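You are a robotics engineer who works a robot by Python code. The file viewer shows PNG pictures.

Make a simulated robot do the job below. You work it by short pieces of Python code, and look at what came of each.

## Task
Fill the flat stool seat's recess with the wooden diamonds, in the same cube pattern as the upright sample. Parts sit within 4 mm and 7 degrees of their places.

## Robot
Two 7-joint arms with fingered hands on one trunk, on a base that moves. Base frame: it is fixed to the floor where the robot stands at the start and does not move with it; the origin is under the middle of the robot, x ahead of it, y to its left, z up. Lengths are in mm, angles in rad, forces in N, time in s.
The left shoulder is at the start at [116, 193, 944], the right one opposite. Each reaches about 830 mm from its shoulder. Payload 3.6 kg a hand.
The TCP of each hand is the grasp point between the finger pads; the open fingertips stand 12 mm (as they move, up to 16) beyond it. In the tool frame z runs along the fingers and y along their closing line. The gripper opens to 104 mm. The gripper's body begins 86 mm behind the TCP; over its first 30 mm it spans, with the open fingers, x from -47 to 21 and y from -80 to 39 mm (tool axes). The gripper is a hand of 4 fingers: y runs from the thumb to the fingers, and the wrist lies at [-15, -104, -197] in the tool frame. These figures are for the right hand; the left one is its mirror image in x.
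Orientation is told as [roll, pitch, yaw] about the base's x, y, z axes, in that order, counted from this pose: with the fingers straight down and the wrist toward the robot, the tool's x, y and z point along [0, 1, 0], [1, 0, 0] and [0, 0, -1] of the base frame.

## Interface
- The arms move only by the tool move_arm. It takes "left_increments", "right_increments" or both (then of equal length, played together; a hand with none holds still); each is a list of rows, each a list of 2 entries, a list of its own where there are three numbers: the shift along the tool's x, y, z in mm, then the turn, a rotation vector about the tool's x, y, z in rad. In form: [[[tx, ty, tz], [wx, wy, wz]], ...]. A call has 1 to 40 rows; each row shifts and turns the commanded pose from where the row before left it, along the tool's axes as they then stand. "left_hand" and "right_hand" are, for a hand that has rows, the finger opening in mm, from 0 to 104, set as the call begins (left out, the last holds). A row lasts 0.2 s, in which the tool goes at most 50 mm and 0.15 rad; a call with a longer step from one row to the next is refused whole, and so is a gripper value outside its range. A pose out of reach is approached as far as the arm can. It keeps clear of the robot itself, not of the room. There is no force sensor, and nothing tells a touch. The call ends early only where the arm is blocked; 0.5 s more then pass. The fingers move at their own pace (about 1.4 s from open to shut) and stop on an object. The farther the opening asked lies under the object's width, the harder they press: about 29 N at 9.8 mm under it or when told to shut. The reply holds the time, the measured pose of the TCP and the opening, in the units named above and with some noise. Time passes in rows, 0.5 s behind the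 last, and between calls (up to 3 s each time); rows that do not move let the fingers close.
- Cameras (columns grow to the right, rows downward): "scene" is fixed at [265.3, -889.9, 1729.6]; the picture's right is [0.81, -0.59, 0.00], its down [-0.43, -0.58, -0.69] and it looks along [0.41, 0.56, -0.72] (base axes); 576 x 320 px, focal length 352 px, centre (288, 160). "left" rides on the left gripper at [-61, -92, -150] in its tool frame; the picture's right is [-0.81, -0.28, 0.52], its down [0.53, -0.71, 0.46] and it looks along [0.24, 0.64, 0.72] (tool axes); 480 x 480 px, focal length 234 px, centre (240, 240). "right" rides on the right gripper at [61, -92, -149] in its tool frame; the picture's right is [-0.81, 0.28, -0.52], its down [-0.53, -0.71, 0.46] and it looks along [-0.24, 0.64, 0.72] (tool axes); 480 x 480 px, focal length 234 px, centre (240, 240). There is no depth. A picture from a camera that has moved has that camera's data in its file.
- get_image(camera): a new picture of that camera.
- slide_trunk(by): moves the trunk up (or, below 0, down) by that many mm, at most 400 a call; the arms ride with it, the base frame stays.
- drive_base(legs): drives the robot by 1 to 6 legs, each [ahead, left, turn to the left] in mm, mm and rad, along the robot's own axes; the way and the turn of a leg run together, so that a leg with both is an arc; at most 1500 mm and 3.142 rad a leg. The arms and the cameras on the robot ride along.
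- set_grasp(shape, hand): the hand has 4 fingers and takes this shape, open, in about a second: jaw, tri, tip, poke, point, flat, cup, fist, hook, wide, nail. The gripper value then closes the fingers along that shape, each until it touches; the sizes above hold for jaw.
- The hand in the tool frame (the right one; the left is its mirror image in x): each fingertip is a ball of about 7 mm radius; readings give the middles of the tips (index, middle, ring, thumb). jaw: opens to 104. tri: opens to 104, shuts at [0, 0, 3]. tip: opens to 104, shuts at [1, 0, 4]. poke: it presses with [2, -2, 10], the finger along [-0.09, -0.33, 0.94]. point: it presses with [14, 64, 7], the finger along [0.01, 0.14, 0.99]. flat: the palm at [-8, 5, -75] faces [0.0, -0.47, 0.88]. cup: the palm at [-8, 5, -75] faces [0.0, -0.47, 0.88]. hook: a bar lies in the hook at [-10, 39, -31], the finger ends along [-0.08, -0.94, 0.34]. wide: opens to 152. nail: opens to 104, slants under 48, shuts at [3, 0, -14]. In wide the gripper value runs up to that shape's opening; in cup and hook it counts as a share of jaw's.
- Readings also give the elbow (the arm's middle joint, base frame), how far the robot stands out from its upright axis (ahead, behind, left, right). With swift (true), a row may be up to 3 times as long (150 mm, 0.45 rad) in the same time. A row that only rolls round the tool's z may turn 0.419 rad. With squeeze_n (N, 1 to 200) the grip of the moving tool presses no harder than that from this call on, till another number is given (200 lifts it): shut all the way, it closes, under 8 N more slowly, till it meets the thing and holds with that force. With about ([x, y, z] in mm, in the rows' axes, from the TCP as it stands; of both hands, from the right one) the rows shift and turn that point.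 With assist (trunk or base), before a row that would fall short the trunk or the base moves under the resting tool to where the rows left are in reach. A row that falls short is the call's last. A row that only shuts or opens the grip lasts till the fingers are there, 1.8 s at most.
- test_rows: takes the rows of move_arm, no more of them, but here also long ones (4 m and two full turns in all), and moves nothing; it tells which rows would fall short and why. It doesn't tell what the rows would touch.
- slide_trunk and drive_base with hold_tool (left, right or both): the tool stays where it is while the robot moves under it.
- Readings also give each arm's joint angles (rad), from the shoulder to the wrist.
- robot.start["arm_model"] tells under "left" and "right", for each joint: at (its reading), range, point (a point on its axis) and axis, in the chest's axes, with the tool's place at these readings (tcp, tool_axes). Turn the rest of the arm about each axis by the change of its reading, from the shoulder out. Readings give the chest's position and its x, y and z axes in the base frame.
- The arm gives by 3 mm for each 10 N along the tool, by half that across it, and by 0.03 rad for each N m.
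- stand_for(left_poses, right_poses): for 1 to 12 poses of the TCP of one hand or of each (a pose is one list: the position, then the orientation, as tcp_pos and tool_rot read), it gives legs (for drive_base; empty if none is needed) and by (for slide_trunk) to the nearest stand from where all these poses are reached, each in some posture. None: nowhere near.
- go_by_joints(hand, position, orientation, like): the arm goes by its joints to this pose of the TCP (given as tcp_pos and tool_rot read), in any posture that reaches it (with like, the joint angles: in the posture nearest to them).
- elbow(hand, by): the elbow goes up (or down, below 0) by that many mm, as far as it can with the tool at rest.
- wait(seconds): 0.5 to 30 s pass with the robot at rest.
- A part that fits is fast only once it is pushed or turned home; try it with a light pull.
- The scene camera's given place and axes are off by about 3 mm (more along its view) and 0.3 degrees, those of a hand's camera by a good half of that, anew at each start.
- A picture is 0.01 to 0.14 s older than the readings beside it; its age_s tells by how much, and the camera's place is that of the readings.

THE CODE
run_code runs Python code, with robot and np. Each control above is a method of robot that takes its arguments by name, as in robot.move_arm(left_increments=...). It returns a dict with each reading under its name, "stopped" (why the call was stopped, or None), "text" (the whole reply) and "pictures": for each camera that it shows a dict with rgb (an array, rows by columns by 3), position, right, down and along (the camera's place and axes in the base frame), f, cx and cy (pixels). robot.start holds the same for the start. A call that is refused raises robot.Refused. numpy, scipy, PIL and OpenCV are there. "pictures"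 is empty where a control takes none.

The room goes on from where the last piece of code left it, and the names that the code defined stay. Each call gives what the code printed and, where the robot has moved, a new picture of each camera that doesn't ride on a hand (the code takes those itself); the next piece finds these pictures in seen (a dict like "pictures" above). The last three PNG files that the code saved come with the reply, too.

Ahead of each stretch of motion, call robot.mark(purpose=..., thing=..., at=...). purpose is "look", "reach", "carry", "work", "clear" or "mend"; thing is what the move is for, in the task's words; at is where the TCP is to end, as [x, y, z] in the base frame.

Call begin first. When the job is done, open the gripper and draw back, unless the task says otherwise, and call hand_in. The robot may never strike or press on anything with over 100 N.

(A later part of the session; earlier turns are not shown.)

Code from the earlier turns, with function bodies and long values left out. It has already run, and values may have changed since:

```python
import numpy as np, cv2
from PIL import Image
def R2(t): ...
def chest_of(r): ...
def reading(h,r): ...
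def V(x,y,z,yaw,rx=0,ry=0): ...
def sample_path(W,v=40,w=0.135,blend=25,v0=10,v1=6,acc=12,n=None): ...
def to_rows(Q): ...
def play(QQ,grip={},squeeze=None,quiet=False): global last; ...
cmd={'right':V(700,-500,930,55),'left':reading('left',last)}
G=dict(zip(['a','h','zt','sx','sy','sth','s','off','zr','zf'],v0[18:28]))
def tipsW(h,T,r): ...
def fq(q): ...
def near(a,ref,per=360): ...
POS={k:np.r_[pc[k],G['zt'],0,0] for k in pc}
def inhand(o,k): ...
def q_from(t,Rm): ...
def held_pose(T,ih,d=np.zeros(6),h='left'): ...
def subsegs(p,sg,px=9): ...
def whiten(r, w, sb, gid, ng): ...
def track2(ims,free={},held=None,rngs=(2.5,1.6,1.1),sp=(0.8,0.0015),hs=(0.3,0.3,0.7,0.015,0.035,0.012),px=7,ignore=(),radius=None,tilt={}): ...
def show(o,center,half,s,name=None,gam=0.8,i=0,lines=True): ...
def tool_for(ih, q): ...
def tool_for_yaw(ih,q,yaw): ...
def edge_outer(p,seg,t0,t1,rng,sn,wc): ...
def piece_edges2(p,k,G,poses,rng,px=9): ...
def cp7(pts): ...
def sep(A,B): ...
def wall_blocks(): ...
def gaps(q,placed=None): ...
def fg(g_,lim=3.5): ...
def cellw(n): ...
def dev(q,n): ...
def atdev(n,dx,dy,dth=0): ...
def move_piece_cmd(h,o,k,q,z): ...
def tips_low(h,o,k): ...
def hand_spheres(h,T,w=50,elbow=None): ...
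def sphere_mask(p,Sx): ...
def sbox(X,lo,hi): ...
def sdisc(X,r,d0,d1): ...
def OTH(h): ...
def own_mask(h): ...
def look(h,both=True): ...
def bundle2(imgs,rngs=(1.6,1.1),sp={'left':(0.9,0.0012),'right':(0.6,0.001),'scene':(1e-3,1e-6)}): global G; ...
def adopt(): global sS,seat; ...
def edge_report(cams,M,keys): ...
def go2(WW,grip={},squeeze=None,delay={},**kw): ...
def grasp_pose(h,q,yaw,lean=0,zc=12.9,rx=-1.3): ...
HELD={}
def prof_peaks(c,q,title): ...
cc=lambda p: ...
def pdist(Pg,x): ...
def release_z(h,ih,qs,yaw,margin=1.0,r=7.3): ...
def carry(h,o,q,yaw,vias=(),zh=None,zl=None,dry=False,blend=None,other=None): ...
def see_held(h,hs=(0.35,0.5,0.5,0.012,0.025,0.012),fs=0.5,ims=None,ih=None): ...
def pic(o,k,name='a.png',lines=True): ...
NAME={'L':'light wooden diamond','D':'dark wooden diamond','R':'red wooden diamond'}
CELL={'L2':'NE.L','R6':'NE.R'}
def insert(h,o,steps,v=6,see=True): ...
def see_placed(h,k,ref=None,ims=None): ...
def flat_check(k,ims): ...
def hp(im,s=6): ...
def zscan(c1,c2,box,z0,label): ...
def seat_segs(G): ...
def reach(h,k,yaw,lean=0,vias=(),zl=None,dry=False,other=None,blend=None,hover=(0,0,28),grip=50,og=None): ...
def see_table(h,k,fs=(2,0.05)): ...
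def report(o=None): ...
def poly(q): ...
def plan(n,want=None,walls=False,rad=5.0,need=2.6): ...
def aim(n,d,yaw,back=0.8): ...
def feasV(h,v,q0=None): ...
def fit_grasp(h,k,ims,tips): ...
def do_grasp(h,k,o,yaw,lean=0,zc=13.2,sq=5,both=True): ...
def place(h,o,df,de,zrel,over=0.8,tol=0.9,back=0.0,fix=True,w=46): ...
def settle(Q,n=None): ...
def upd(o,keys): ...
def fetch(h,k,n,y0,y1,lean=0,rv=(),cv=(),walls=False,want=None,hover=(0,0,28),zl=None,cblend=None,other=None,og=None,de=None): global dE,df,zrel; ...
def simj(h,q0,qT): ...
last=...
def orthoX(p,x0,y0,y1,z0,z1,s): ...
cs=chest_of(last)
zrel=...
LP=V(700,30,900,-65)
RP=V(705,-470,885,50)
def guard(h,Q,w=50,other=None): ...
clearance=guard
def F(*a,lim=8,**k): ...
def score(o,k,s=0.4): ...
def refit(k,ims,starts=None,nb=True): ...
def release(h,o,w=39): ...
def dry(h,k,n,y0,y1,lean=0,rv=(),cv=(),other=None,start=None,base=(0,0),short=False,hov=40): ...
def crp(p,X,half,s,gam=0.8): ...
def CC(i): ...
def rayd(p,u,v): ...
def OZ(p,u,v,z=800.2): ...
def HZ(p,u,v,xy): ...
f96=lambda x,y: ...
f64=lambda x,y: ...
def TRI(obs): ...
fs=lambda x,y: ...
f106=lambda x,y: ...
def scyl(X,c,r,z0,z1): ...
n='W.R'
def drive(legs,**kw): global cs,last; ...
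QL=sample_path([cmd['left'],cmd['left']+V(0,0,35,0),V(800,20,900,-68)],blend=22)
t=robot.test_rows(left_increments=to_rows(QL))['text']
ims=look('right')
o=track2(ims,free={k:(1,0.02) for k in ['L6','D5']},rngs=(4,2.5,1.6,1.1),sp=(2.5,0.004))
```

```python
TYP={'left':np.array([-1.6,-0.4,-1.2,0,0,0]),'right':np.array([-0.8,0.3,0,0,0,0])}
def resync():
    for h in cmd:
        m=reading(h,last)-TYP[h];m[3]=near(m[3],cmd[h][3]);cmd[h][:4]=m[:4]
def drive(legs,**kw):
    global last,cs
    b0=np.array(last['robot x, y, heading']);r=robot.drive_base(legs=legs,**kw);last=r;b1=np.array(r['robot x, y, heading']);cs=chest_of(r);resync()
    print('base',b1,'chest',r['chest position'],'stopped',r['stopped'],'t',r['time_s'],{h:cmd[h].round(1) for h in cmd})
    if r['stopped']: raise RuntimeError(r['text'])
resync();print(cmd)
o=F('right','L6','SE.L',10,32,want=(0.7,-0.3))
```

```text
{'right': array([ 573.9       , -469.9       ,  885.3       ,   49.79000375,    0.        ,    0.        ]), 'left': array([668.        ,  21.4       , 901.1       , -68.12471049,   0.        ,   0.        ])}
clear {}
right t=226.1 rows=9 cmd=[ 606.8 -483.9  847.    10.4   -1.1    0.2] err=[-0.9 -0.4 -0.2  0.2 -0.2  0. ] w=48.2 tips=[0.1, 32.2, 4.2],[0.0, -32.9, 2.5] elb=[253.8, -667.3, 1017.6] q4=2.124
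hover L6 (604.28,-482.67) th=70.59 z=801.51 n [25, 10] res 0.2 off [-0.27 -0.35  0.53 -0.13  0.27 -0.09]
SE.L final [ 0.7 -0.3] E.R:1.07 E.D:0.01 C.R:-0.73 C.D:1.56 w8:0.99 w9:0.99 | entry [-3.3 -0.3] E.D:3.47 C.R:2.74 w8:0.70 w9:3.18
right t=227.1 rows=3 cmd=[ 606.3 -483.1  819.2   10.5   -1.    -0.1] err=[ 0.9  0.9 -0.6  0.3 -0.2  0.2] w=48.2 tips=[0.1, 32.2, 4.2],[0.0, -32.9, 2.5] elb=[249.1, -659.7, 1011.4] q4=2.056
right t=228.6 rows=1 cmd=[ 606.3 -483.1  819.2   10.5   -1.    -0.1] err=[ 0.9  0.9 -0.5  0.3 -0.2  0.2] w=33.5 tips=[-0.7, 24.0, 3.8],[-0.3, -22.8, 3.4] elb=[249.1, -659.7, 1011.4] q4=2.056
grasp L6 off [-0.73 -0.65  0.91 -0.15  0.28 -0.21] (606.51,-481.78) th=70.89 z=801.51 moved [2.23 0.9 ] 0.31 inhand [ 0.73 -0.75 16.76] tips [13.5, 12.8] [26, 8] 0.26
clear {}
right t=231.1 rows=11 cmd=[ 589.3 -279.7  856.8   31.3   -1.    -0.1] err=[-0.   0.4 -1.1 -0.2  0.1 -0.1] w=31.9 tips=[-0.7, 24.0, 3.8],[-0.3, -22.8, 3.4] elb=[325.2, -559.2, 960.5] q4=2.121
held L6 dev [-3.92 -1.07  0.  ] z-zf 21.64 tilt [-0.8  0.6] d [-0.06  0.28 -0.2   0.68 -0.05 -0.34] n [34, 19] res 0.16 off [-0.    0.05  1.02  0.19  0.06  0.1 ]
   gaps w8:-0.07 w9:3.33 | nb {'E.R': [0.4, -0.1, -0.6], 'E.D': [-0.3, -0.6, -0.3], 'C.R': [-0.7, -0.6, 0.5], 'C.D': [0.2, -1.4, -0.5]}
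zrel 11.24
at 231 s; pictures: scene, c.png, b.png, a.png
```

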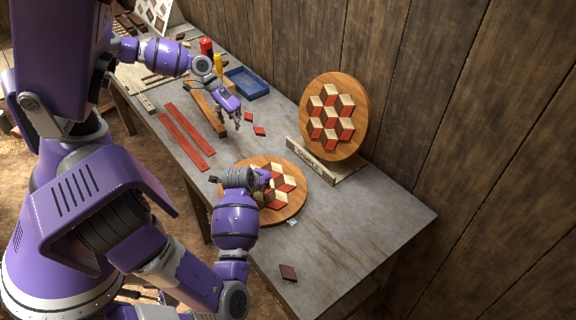

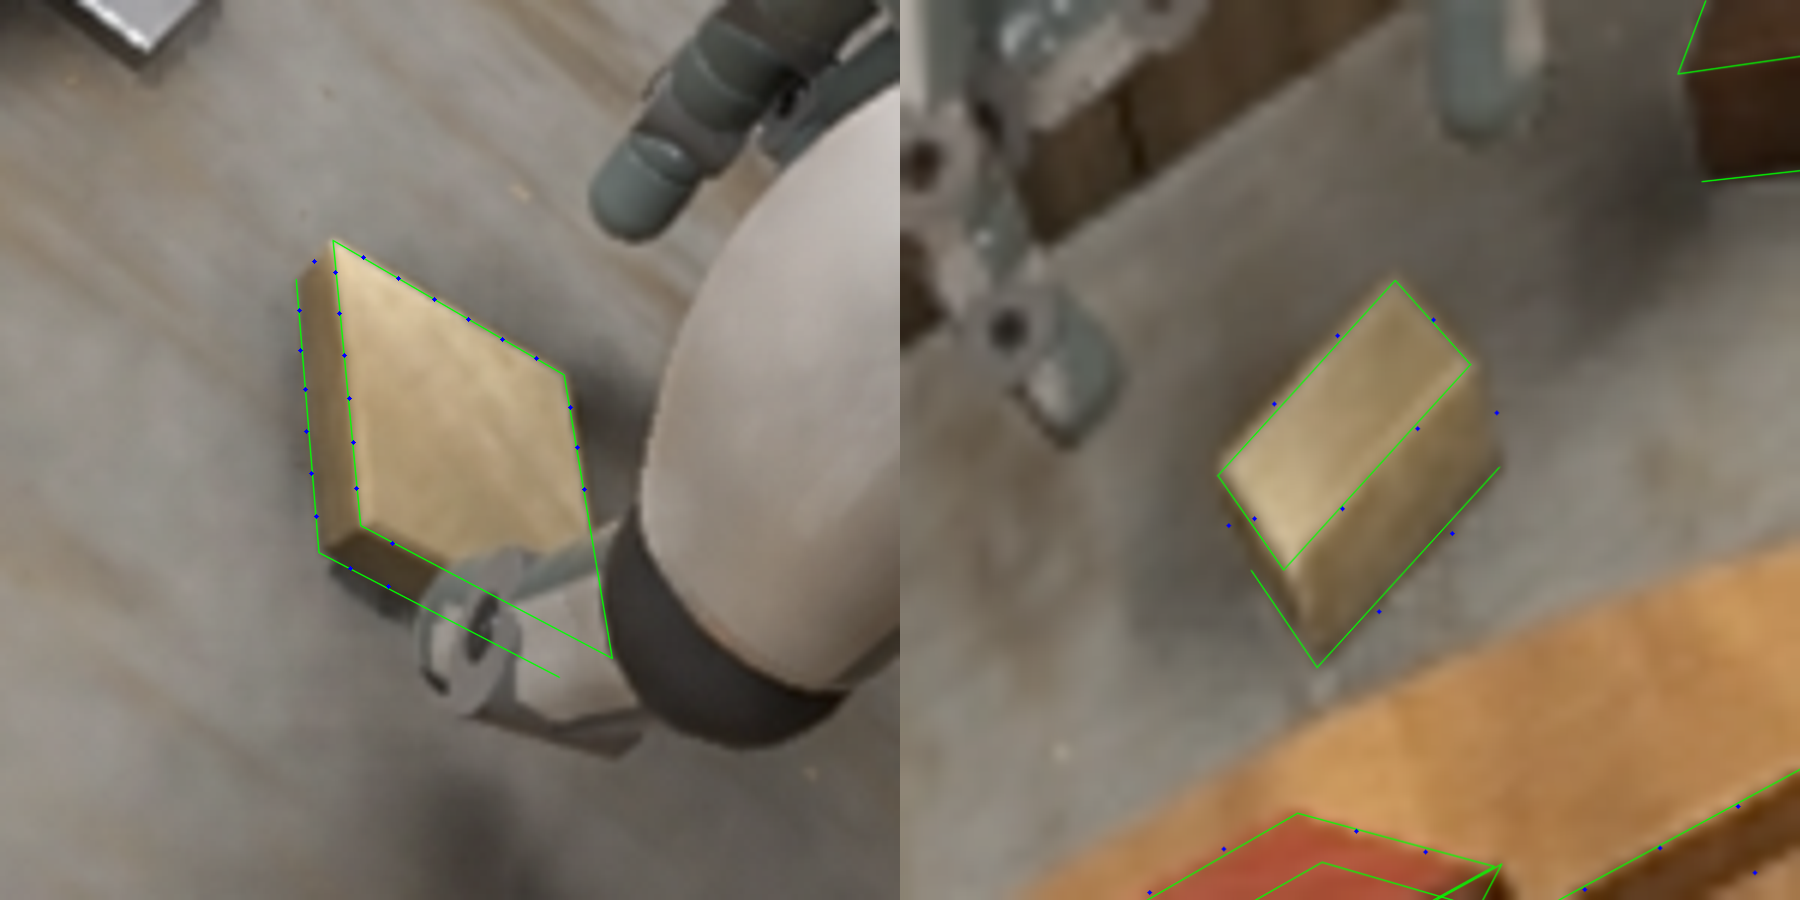

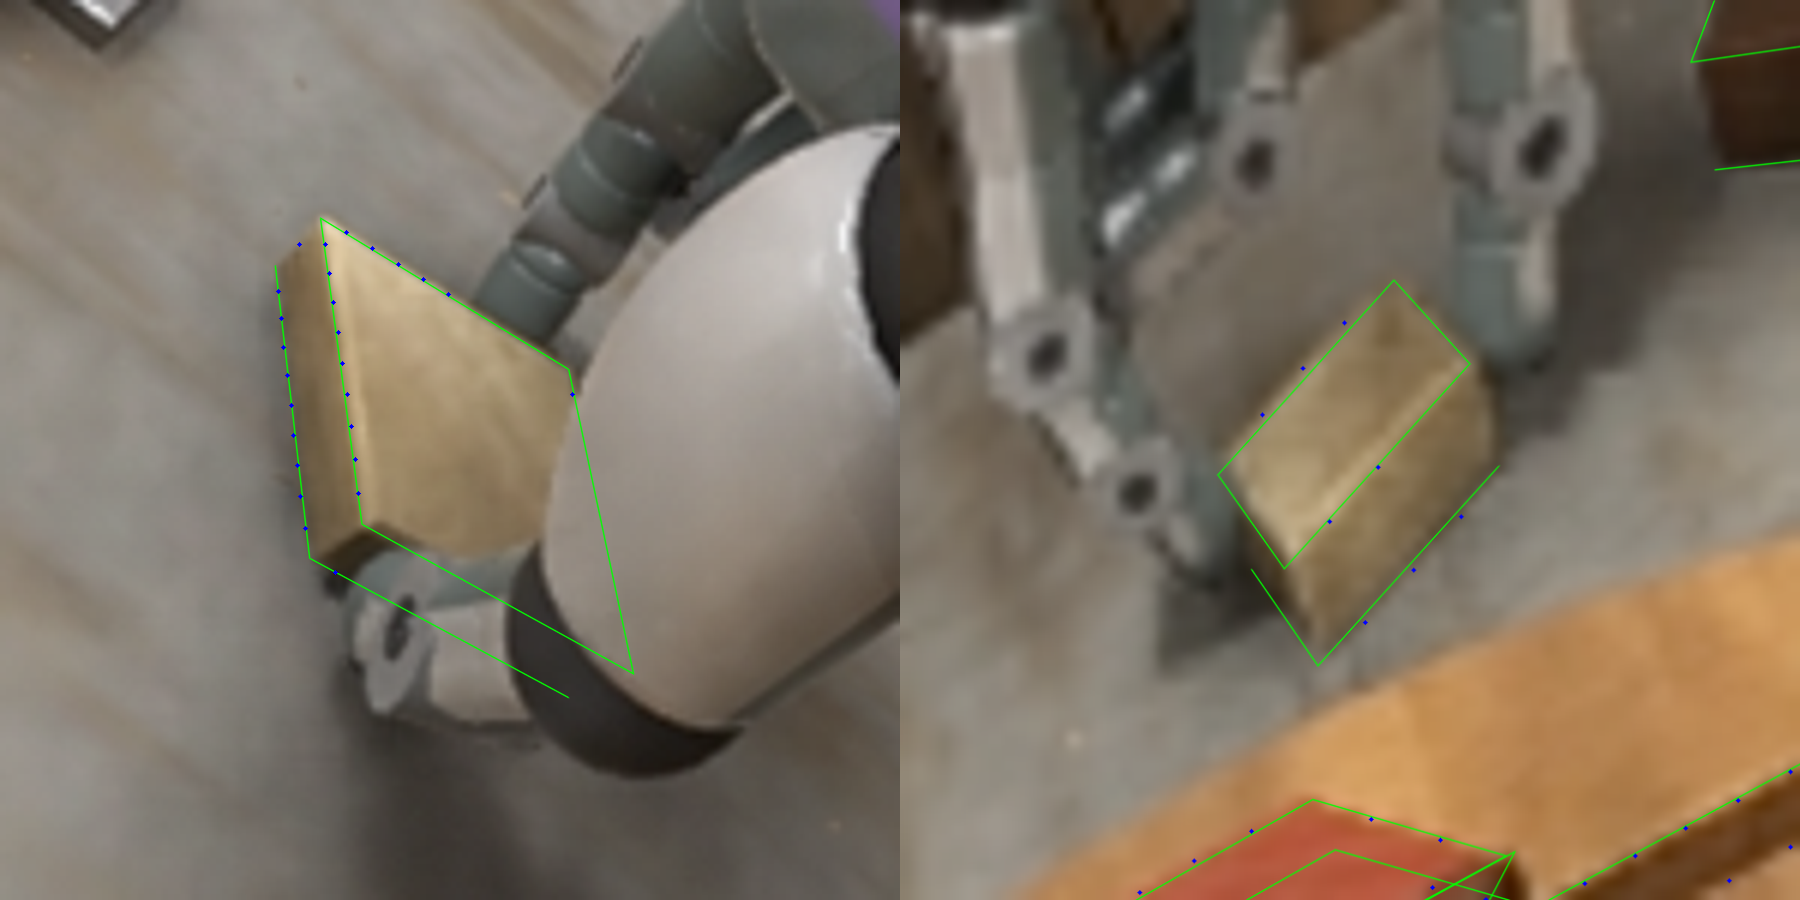

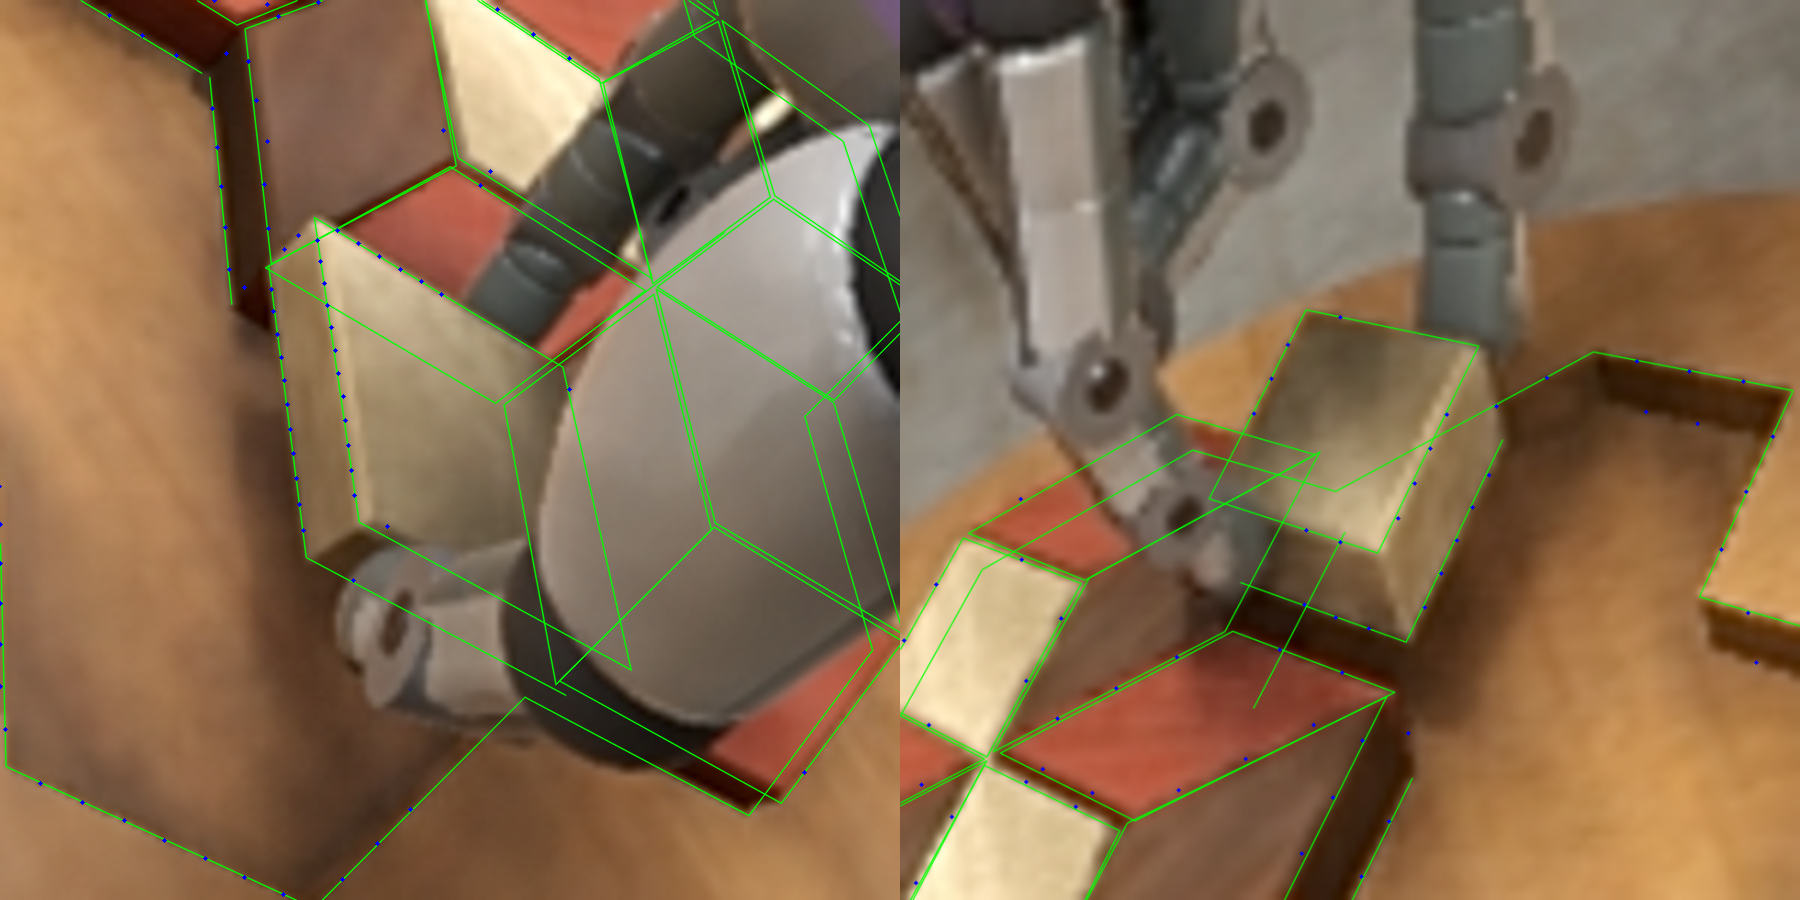

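```python
def finish(h,o,steps,wall=-0.1,maxdev=2.2):
    k=HELD[h];n=CELL[k];o=insert(h,o,[(atdev(n,*d),z) for d,z in steps]);q=o['ps'][k];d=dev(q,n);g_=gaps(q)
    if min([v for kk,v in g_.items() if kk[0]=='w']+[9])>wall and np.linalg.norm(d[:2]-steps[-1][0][:2])<1.3 and abs(d[2])<maxdev and q[3]<steps[-1][1]+1.5 and np.abs(np.degrees(q[4:])).max()<3.5 and o['res'][k]<0.5: return release(h,o)
    print('NOT RELEASED');pic(o,k);return o
o=finish('right',o,[((-3.3,-0.2),zrel+0.4),((1.1,-0.1),zrel)])
```

```text
right t=232.5 rows=7 cmd=[ 594.3 -278.6  846.4   31.3   -1.    -0.1] err=[-0.3 -0.5 -0.3 -0.2  0.1  0. ] w=31.8 tips=[-0.7, 24.0, 3.8],[-0.3, -22.8, 3.4] elb=[326.3, -558.8, 961.1] q4=2.08
held L6 dev [ 0.54  0.39 -0.1 ] z-zf 11.49 tilt [-0.5  1.1] d [-0.04  0.19 -0.29  1.02  0.31 -0.25] n [32, 14] res 0.11 off [ 0.38 -0.38  0.84  0.21  0.14 -0.05]
   gaps E.R:1.60 E.D:0.55 C.R:-0.99 C.D:0.21 w8:1.39 w9:1.14 | nb {'E.L': [0.7, -0.1, 0.0], 'E.R': [0.4, -0.1, -0.6], 'E.D': [-0.3, -0.6, -0.3], 'C.L': [0.8, 0.2, 0.9], 'C.R': [-0.7, -0.6, 0.5], 'C.D': [0.3, -1.5, -0.4]}
right t=233.8 rows=1 cmd=[ 594.3 -278.6  846.4   31.3   -1.    -0.1] err=[-0.3 -0.6 -0.3 -0.2  0.1  0. ] w=39.2 tips=[0.6, 27.3, 4.4],[-0.4, -26.4, 2.2] elb=[326.3, -558.8, 961.1] q4=2.082
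placed L6 SE.L dev [-0.82  2.46  0.53] n [28, 15] res 0.18 sd [0.14 0.21 0.  ] gaps E.D:2.43 C.R:-0.54 C.D:0.66 w8:3.46 w9:2.10
flat? L6 dev [-0.82  2.66  1.2 ] z-zf 0.4 tilt [ 1.1 -1. ] sd [0.33 0.79 1.12] res 0.21
at 234 s; pictures: scene, a.png
```

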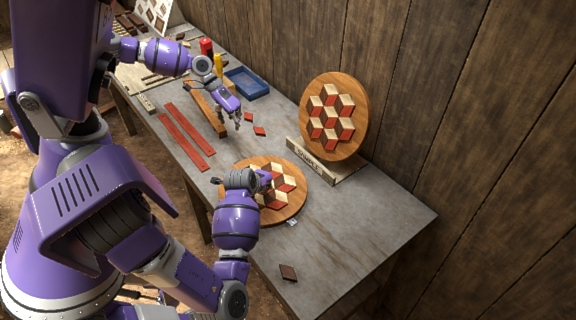

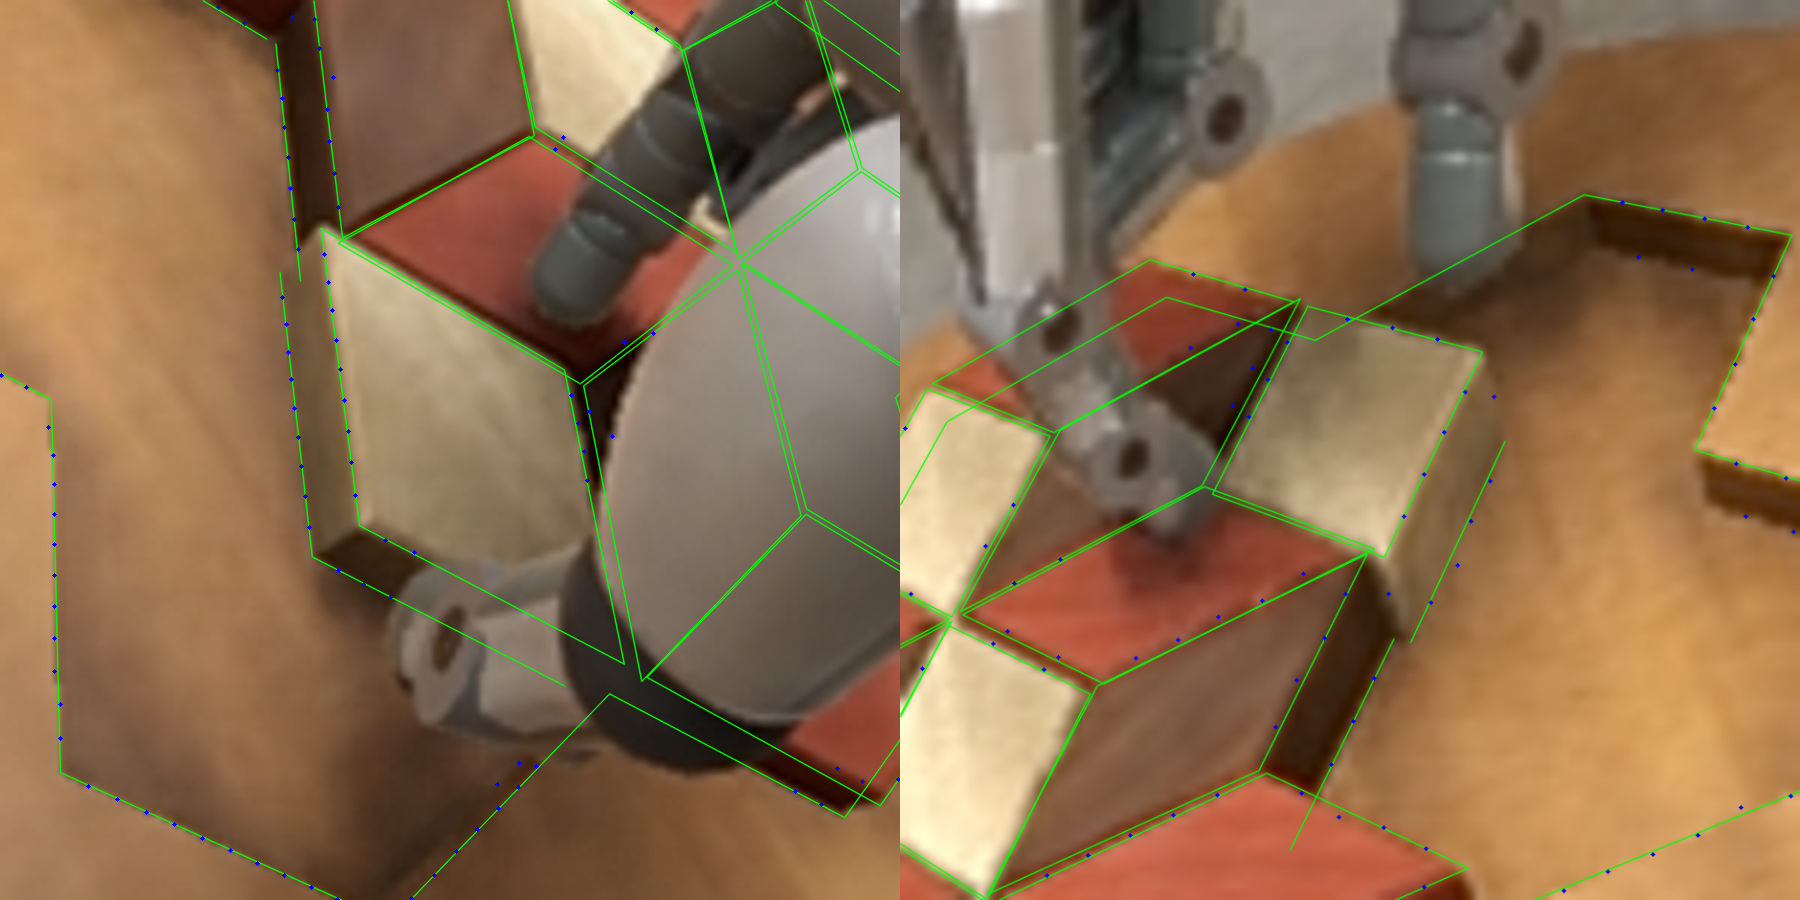

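```python
POS['R5'][:3]=atdev('C.R',0.3,-0.4,0.3)
RP2=V(570,-490,885,45)
QR=sample_path([cmd['right'],cmd['right']+V(0,0,35,0),RP2],blend=22)
dry('left','R2','SE.R',28,-88,other=RP2,cv=[V(720,-60,872,-20)])
for d in [(0,0),(0.2,-0.3),(-1.3,2.6),(-1.5,2.2)]: print(d,fg(gaps(atdev('SE.R',*d))))
```

```text
left R2 SE.R 28 -88 0 rows 12 {'bar': 38} | ['every row is in reach']
(0, 0) E.R:1.61 E.D:1.23 SE.L:1.38 w6:1.00 w7:0.53 w8:0.53 w9:0.78
(0.2, -0.3) E.R:1.59 E.D:0.91 SE.L:1.36 w6:1.32 w7:0.55 w8:0.23 w9:0.58
(-1.3, 2.6) E.R:3.30 SE.L:1.19 w6:-1.42 w7:0.71 w8:3.13 w9:3.13
(-1.5, 2.2) E.R:2.90 SE.L:1.56 w6:-1.40 w7:0.33 w8:2.73 w9:2.73
at 234 s; pictures: scene
```

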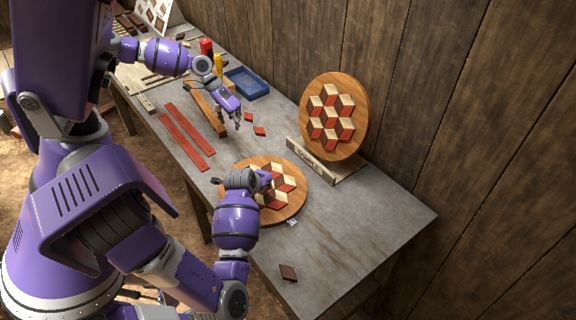

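```python
o=F('left','R2','SE.R',28,-88,cv=[V(720,-60,872,-15)],other=QR,og=50,want=(0.3,0),de=(0.3,0.5))
```

```text
clear {'bar': 40}
left t=237.6 rows=17 cmd=[798.5 117.7 848.5  28.1  -1.3   0.2] err=[-0.7 -0.7 -2.4 -0.1  0.   0.1] w=48.4 tips=[-0.5, 31.7, 4.1],[0.2, -33.1, 2.8] elb=[453.9, 155.1, 1183.8] q4=1.25
right t=237.6 rows=17 cmd=[ 570. -490.  885.   45.    0.    0.] err=[-0.4 -0.1  2.6 -0.1 -0.2 -0.2] w=48.0 tips=[0.5, 32.1, 4.5],[0.0, -32.9, 2.7] elb=[258.6, -723.3, 1093.7] q4=2.135
hover R2 (795.28,115.43) th=88.19 z=801.51 n [21, 0] res 0.1 off [ 1.4   1.53  2.52 -0.04  0.03 -0.08]
SE.R final [0.3 0. ] E.R:1.35 E.D:0.97 SE.L:1.33 w6:1.26 w7:0.79 w8:0.53 w9:0.53 | entry [-1.63  0.52] E.R:2.78 E.D:2.90 SE.L:2.74 w6:-0.05 w7:-0.62 w8:1.05 w9:2.41
left t=238.7 rows=3 cmd=[797.9 117.6 821.   28.1  -1.3  -0.1] err=[-2.  -0.6 -2.9 -0.1 -0.2  0.1] w=48.4 tips=[-0.5, 31.7, 4.1],[0.2, -33.1, 2.8] elb=[461.3, 141.4, 1170.8] q4=1.168
left t=240.2 rows=1 cmd=[797.9 117.6 821.   28.1  -1.3  -0.1] err=[-2.  -0.5 -2.7 -0.1 -0.2  0.1] w=30.8 tips=[0.3, 21.9, 4.3],[0.4, -25.3, 3.0] elb=[461.3, 141.4, 1170.8] q4=1.168
grasp R2 off [ 0.83  1.12  2.63  0.01  0.26 -0.11] (795.57,115.69) th=87.94 z=801.51 moved [0.29 0.26] -0.24 inhand [-0.01 -2.18 16.77] tips [13.1, 13.1] [21, 0] 0.18
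clear {}
left t=244.6 rows=21 cmd=[ 562.8 -297.4  858.6  -88.1   -1.3   -0.1] err=[-0.5 -1.4 -2.9  0.1 -0.1 -0. ] w=29.8 tips=[0.3, 21.9, 4.3],[0.4, -25.3, 3.0] elb=[536.3, -19.0, 1278.6] q4=1.827
held R2 dev [-0.38 -1.74  0.69] z-zf 20.96 tilt [-0.4 -0.7] d [-0.35 -0.21 -0.43 -0.44  0.69 -0.53] n [29, 27] res 0.19 off [ 1.22  3.5   3.65 -0.14  0.2  -0.06]
   gaps E.R:2.43 E.D:1.67 SE.L:3.19 w6:2.58 w7:-1.04 w8:-1.33 w9:0.95 | nb {'E.R': [0.4, -0.1, -0.6], 'E.D': [-0.3, -0.6, -0.3], 'C.R': [0.3, -0.4, 0.3], 'SE.L': [-0.3, 2.6, 0.8]}
zrel 3.27
at 245 s; pictures: scene, c.png, b.png, a.png
```

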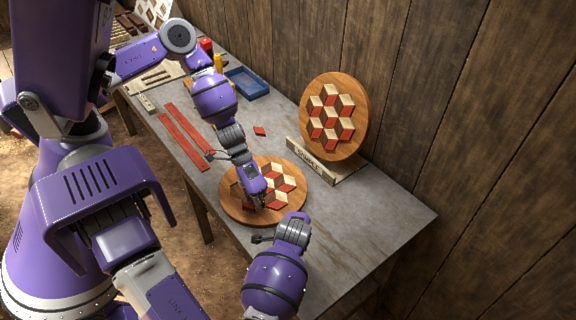

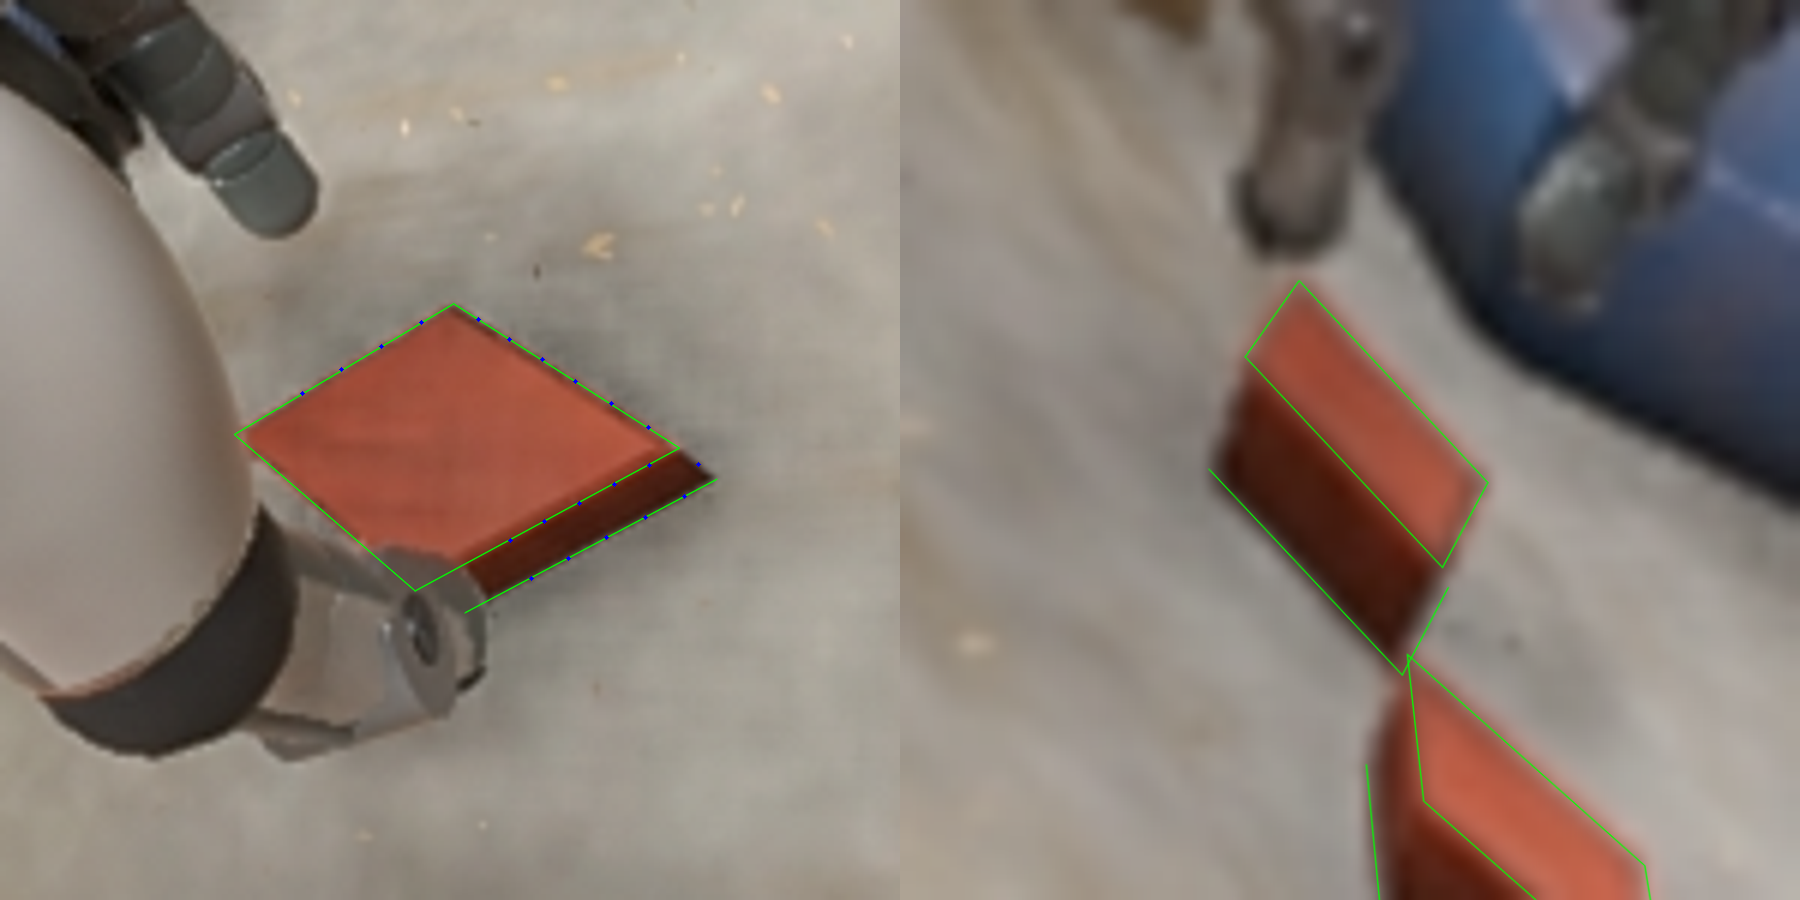

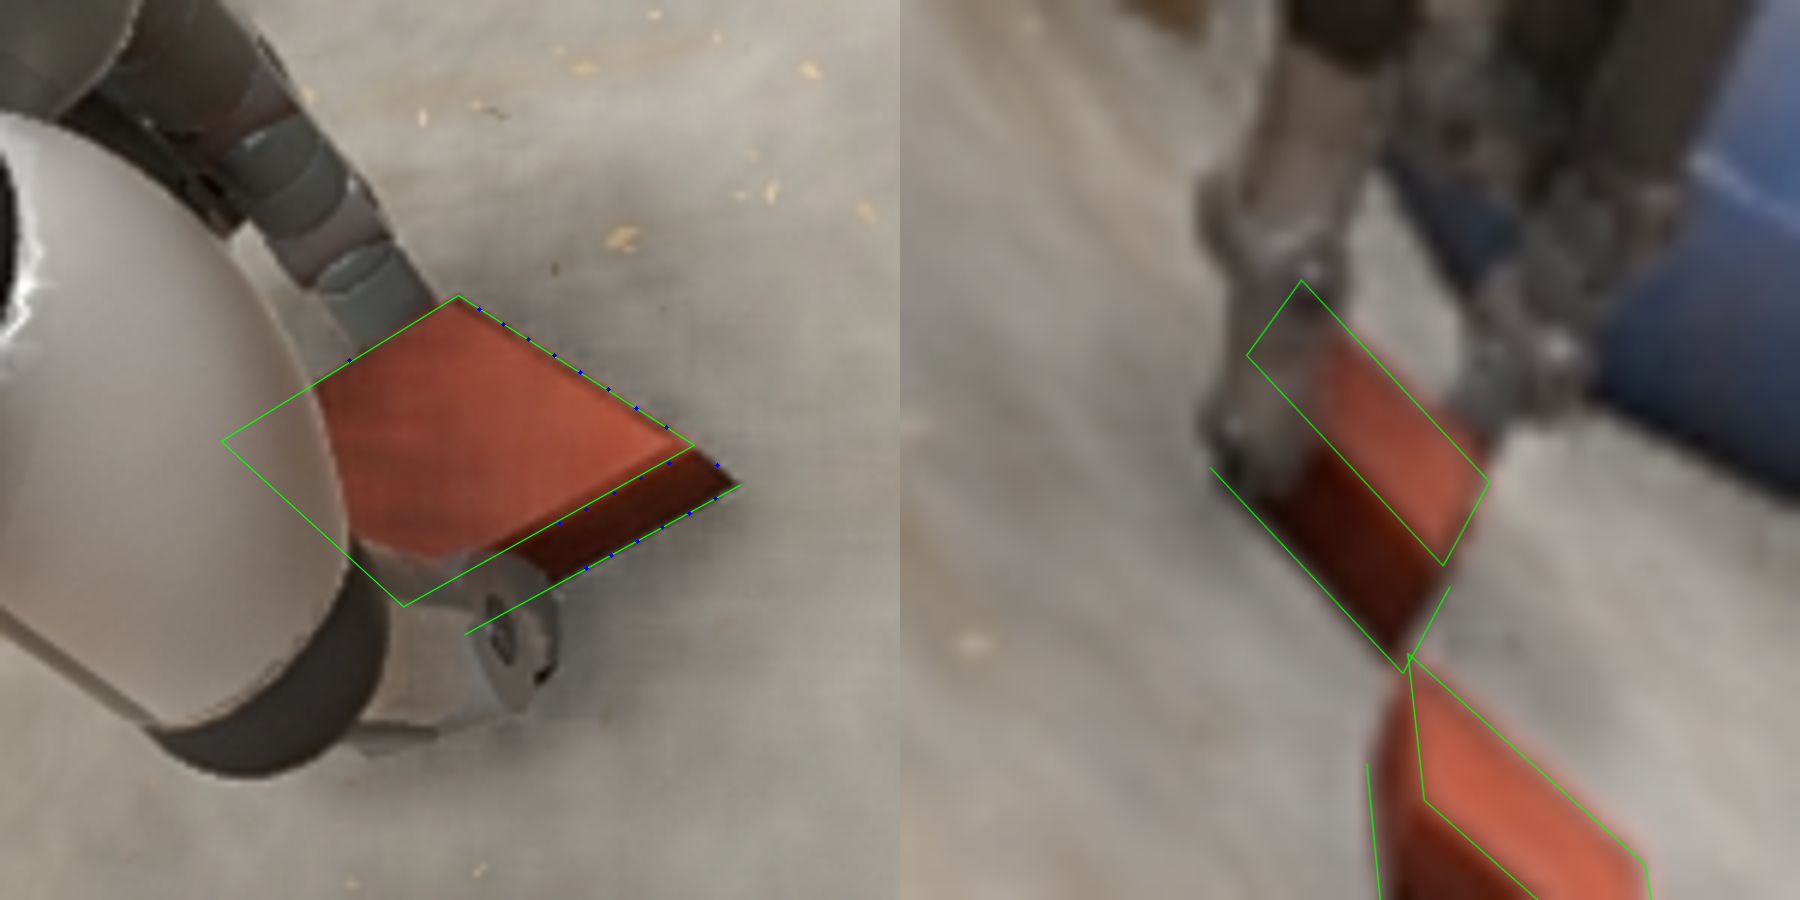

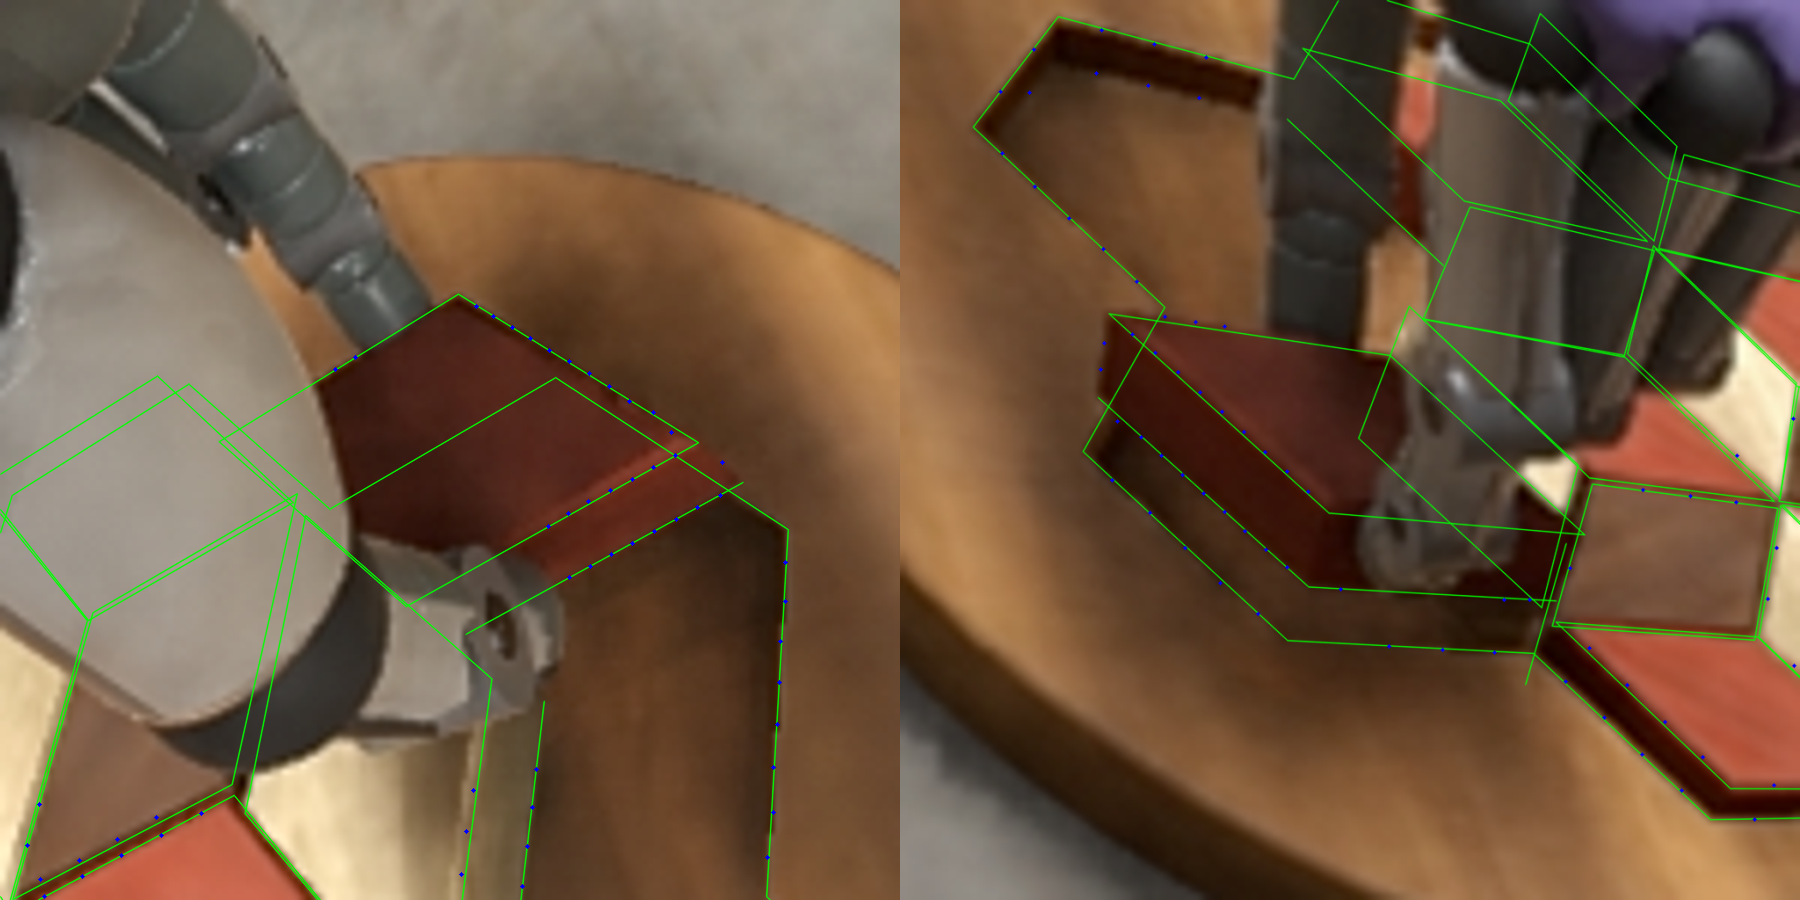

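```python
n='SE.R';o=insert('left',o,[(atdev(n,0.4,0.4),G['zf']+18),(atdev(n,0.5,0.5),G['zf']+10.5)]);pic(o,'R2')
```

```text
left t=245.9 rows=6 cmd=[ 563.6 -295.2  848.1  -88.8   -1.3   -0.1] err=[-0.3 -1.4 -3.4 -0.1 -0.3 -0. ] w=29.8 tips=[0.3, 21.9, 4.3],[0.4, -25.3, 3.0] elb=[538.9, -22.2, 1274.0] q4=1.799
held R2 dev [ 0.34  0.47 -1.03] z-zf 10.27 tilt [-1.3  0. ] d [-0.15 -0.16 -0.38 -1.3   0.05  0.17] n [29, 23] res 0.32 off [1.44 3.29 3.83 0.17 0.21 0.  ]
   gaps E.R:1.65 E.D:1.18 SE.L:1.19 w6:1.06 w7:0.88 w8:0.46 w9:0.76 | nb {'E.R': [0.4, -0.1, -0.6], 'E.D': [-0.3, -0.6, -0.3], 'C.R': [0.3, -0.4, 0.3], 'SE.L': [-0.3, 2.7, 1.0]}
at 246 s; pictures: scene, a.png
```

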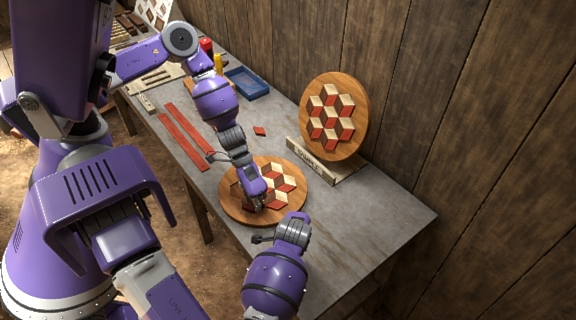

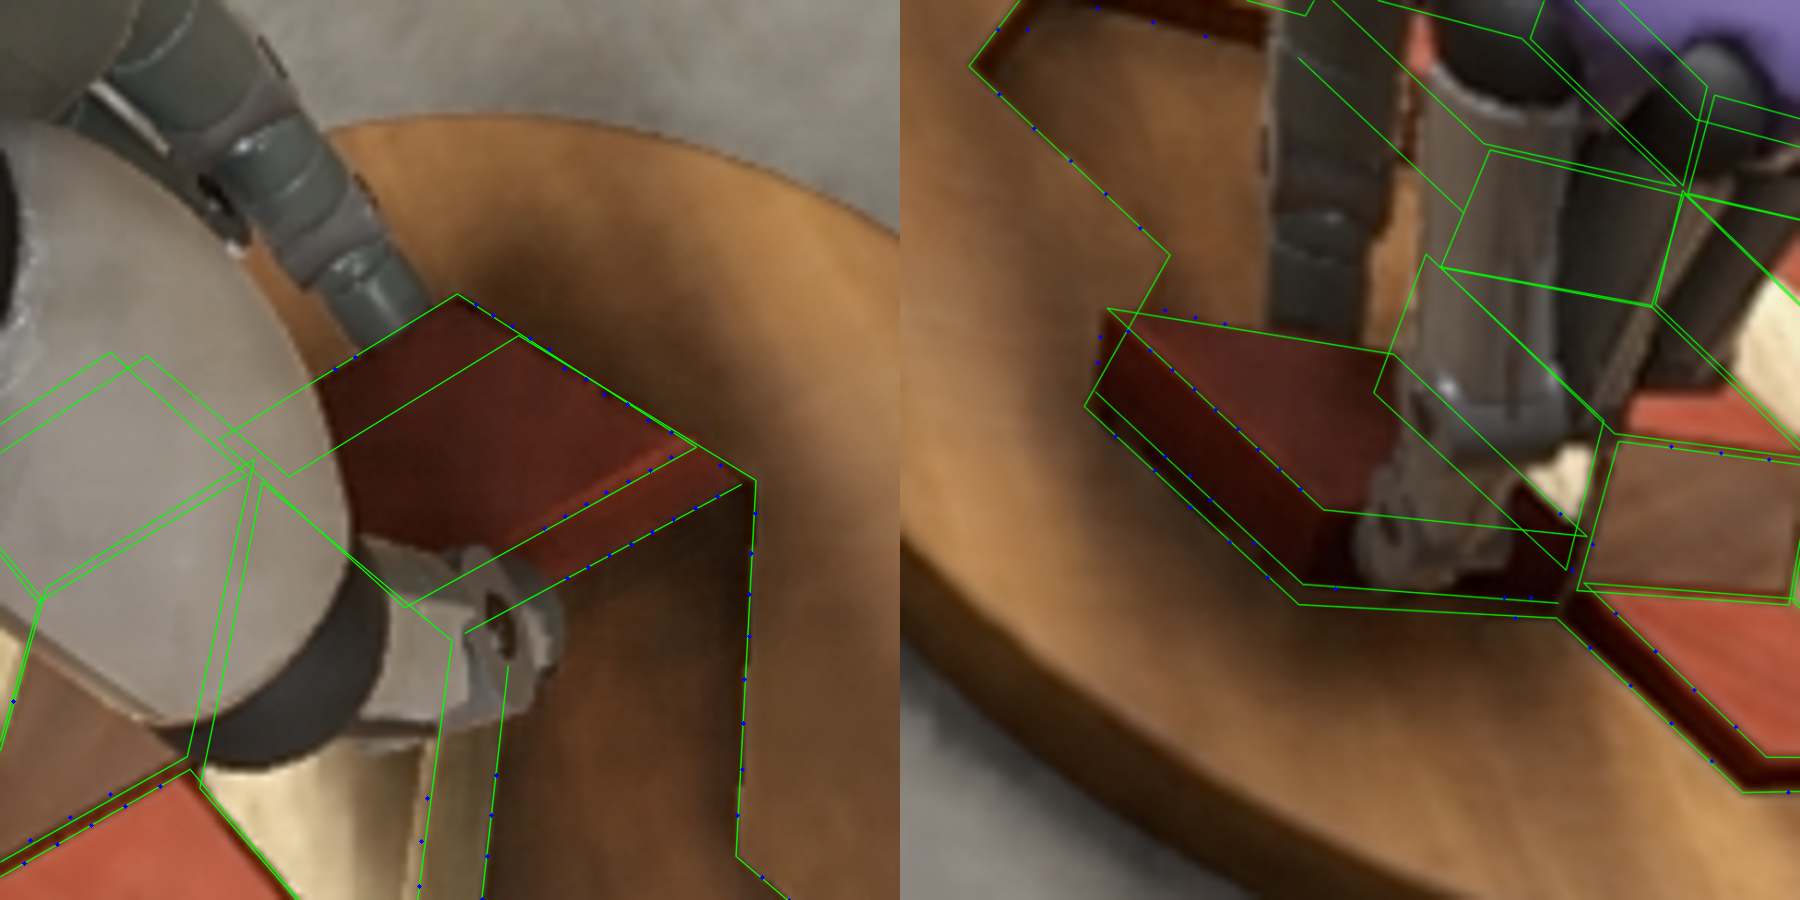

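```python
o=finish('left',o,[((0.35,0.3,-0.4),G['zf']+4.6)],wall=-0.6)
```

```text
left t=246.8 rows=4 cmd=[ 563.7 -295.4  842.4  -88.2   -1.3   -0.1] err=[ 0.1 -1.8 -2.4 -0.3 -0.1  0. ] w=29.8 tips=[0.3, 21.9, 4.3],[0.4, -25.3, 3.0] elb=[539.7, -18.0, 1266.8] q4=1.792
held R2 dev [-0.64  0.76  0.22] z-zf 5.69 tilt [-0.   3.1] d [-0.26 -0.17 -0.77 -0.07 -2.88 -0.67] n [28, 19] res 0.2 off [1.62 3.17 3.15 0.31 0.11 0.1 ]
   gaps E.R:1.68 E.D:2.16 SE.L:2.10 w6:0.07 w7:0.24 w8:1.25 w9:1.41 | nb {'E.R': [0.4, -0.1, -0.6], 'E.D': [-0.3, -0.6, -0.3], 'C.R': [0.3, -0.4, 0.3], 'SE.L': [-0.2, 2.6, 0.9]}
left t=248.1 rows=1 cmd=[ 563.7 -295.4  842.4  -88.2   -1.3   -0.1] err=[ 0.  -1.7 -2.5 -0.2 -0.2  0. ] w=37.9 tips=[0.7, 27.0, 3.6],[0.4, -28.5, 3.0] elb=[534.6, -16.5, 1267.7] q4=1.792
placed R2 SE.R dev [ 1.34 -1.38  1.92] n [21, 2] res 0.27 sd [0.54 0.2  0.01] gaps E.R:0.37 E.D:-0.60 SE.L:1.16 w6:2.94 w7:-0.02 w8:-1.18 w9:0.15
flat? R2 dev [ 2.46 -0.68  3.95] z-zf 0.7 tilt [-0.4 -1.7] sd [0.35 1.45 0.85] res 0.36
at 248 s; pictures: scene, a.png
```

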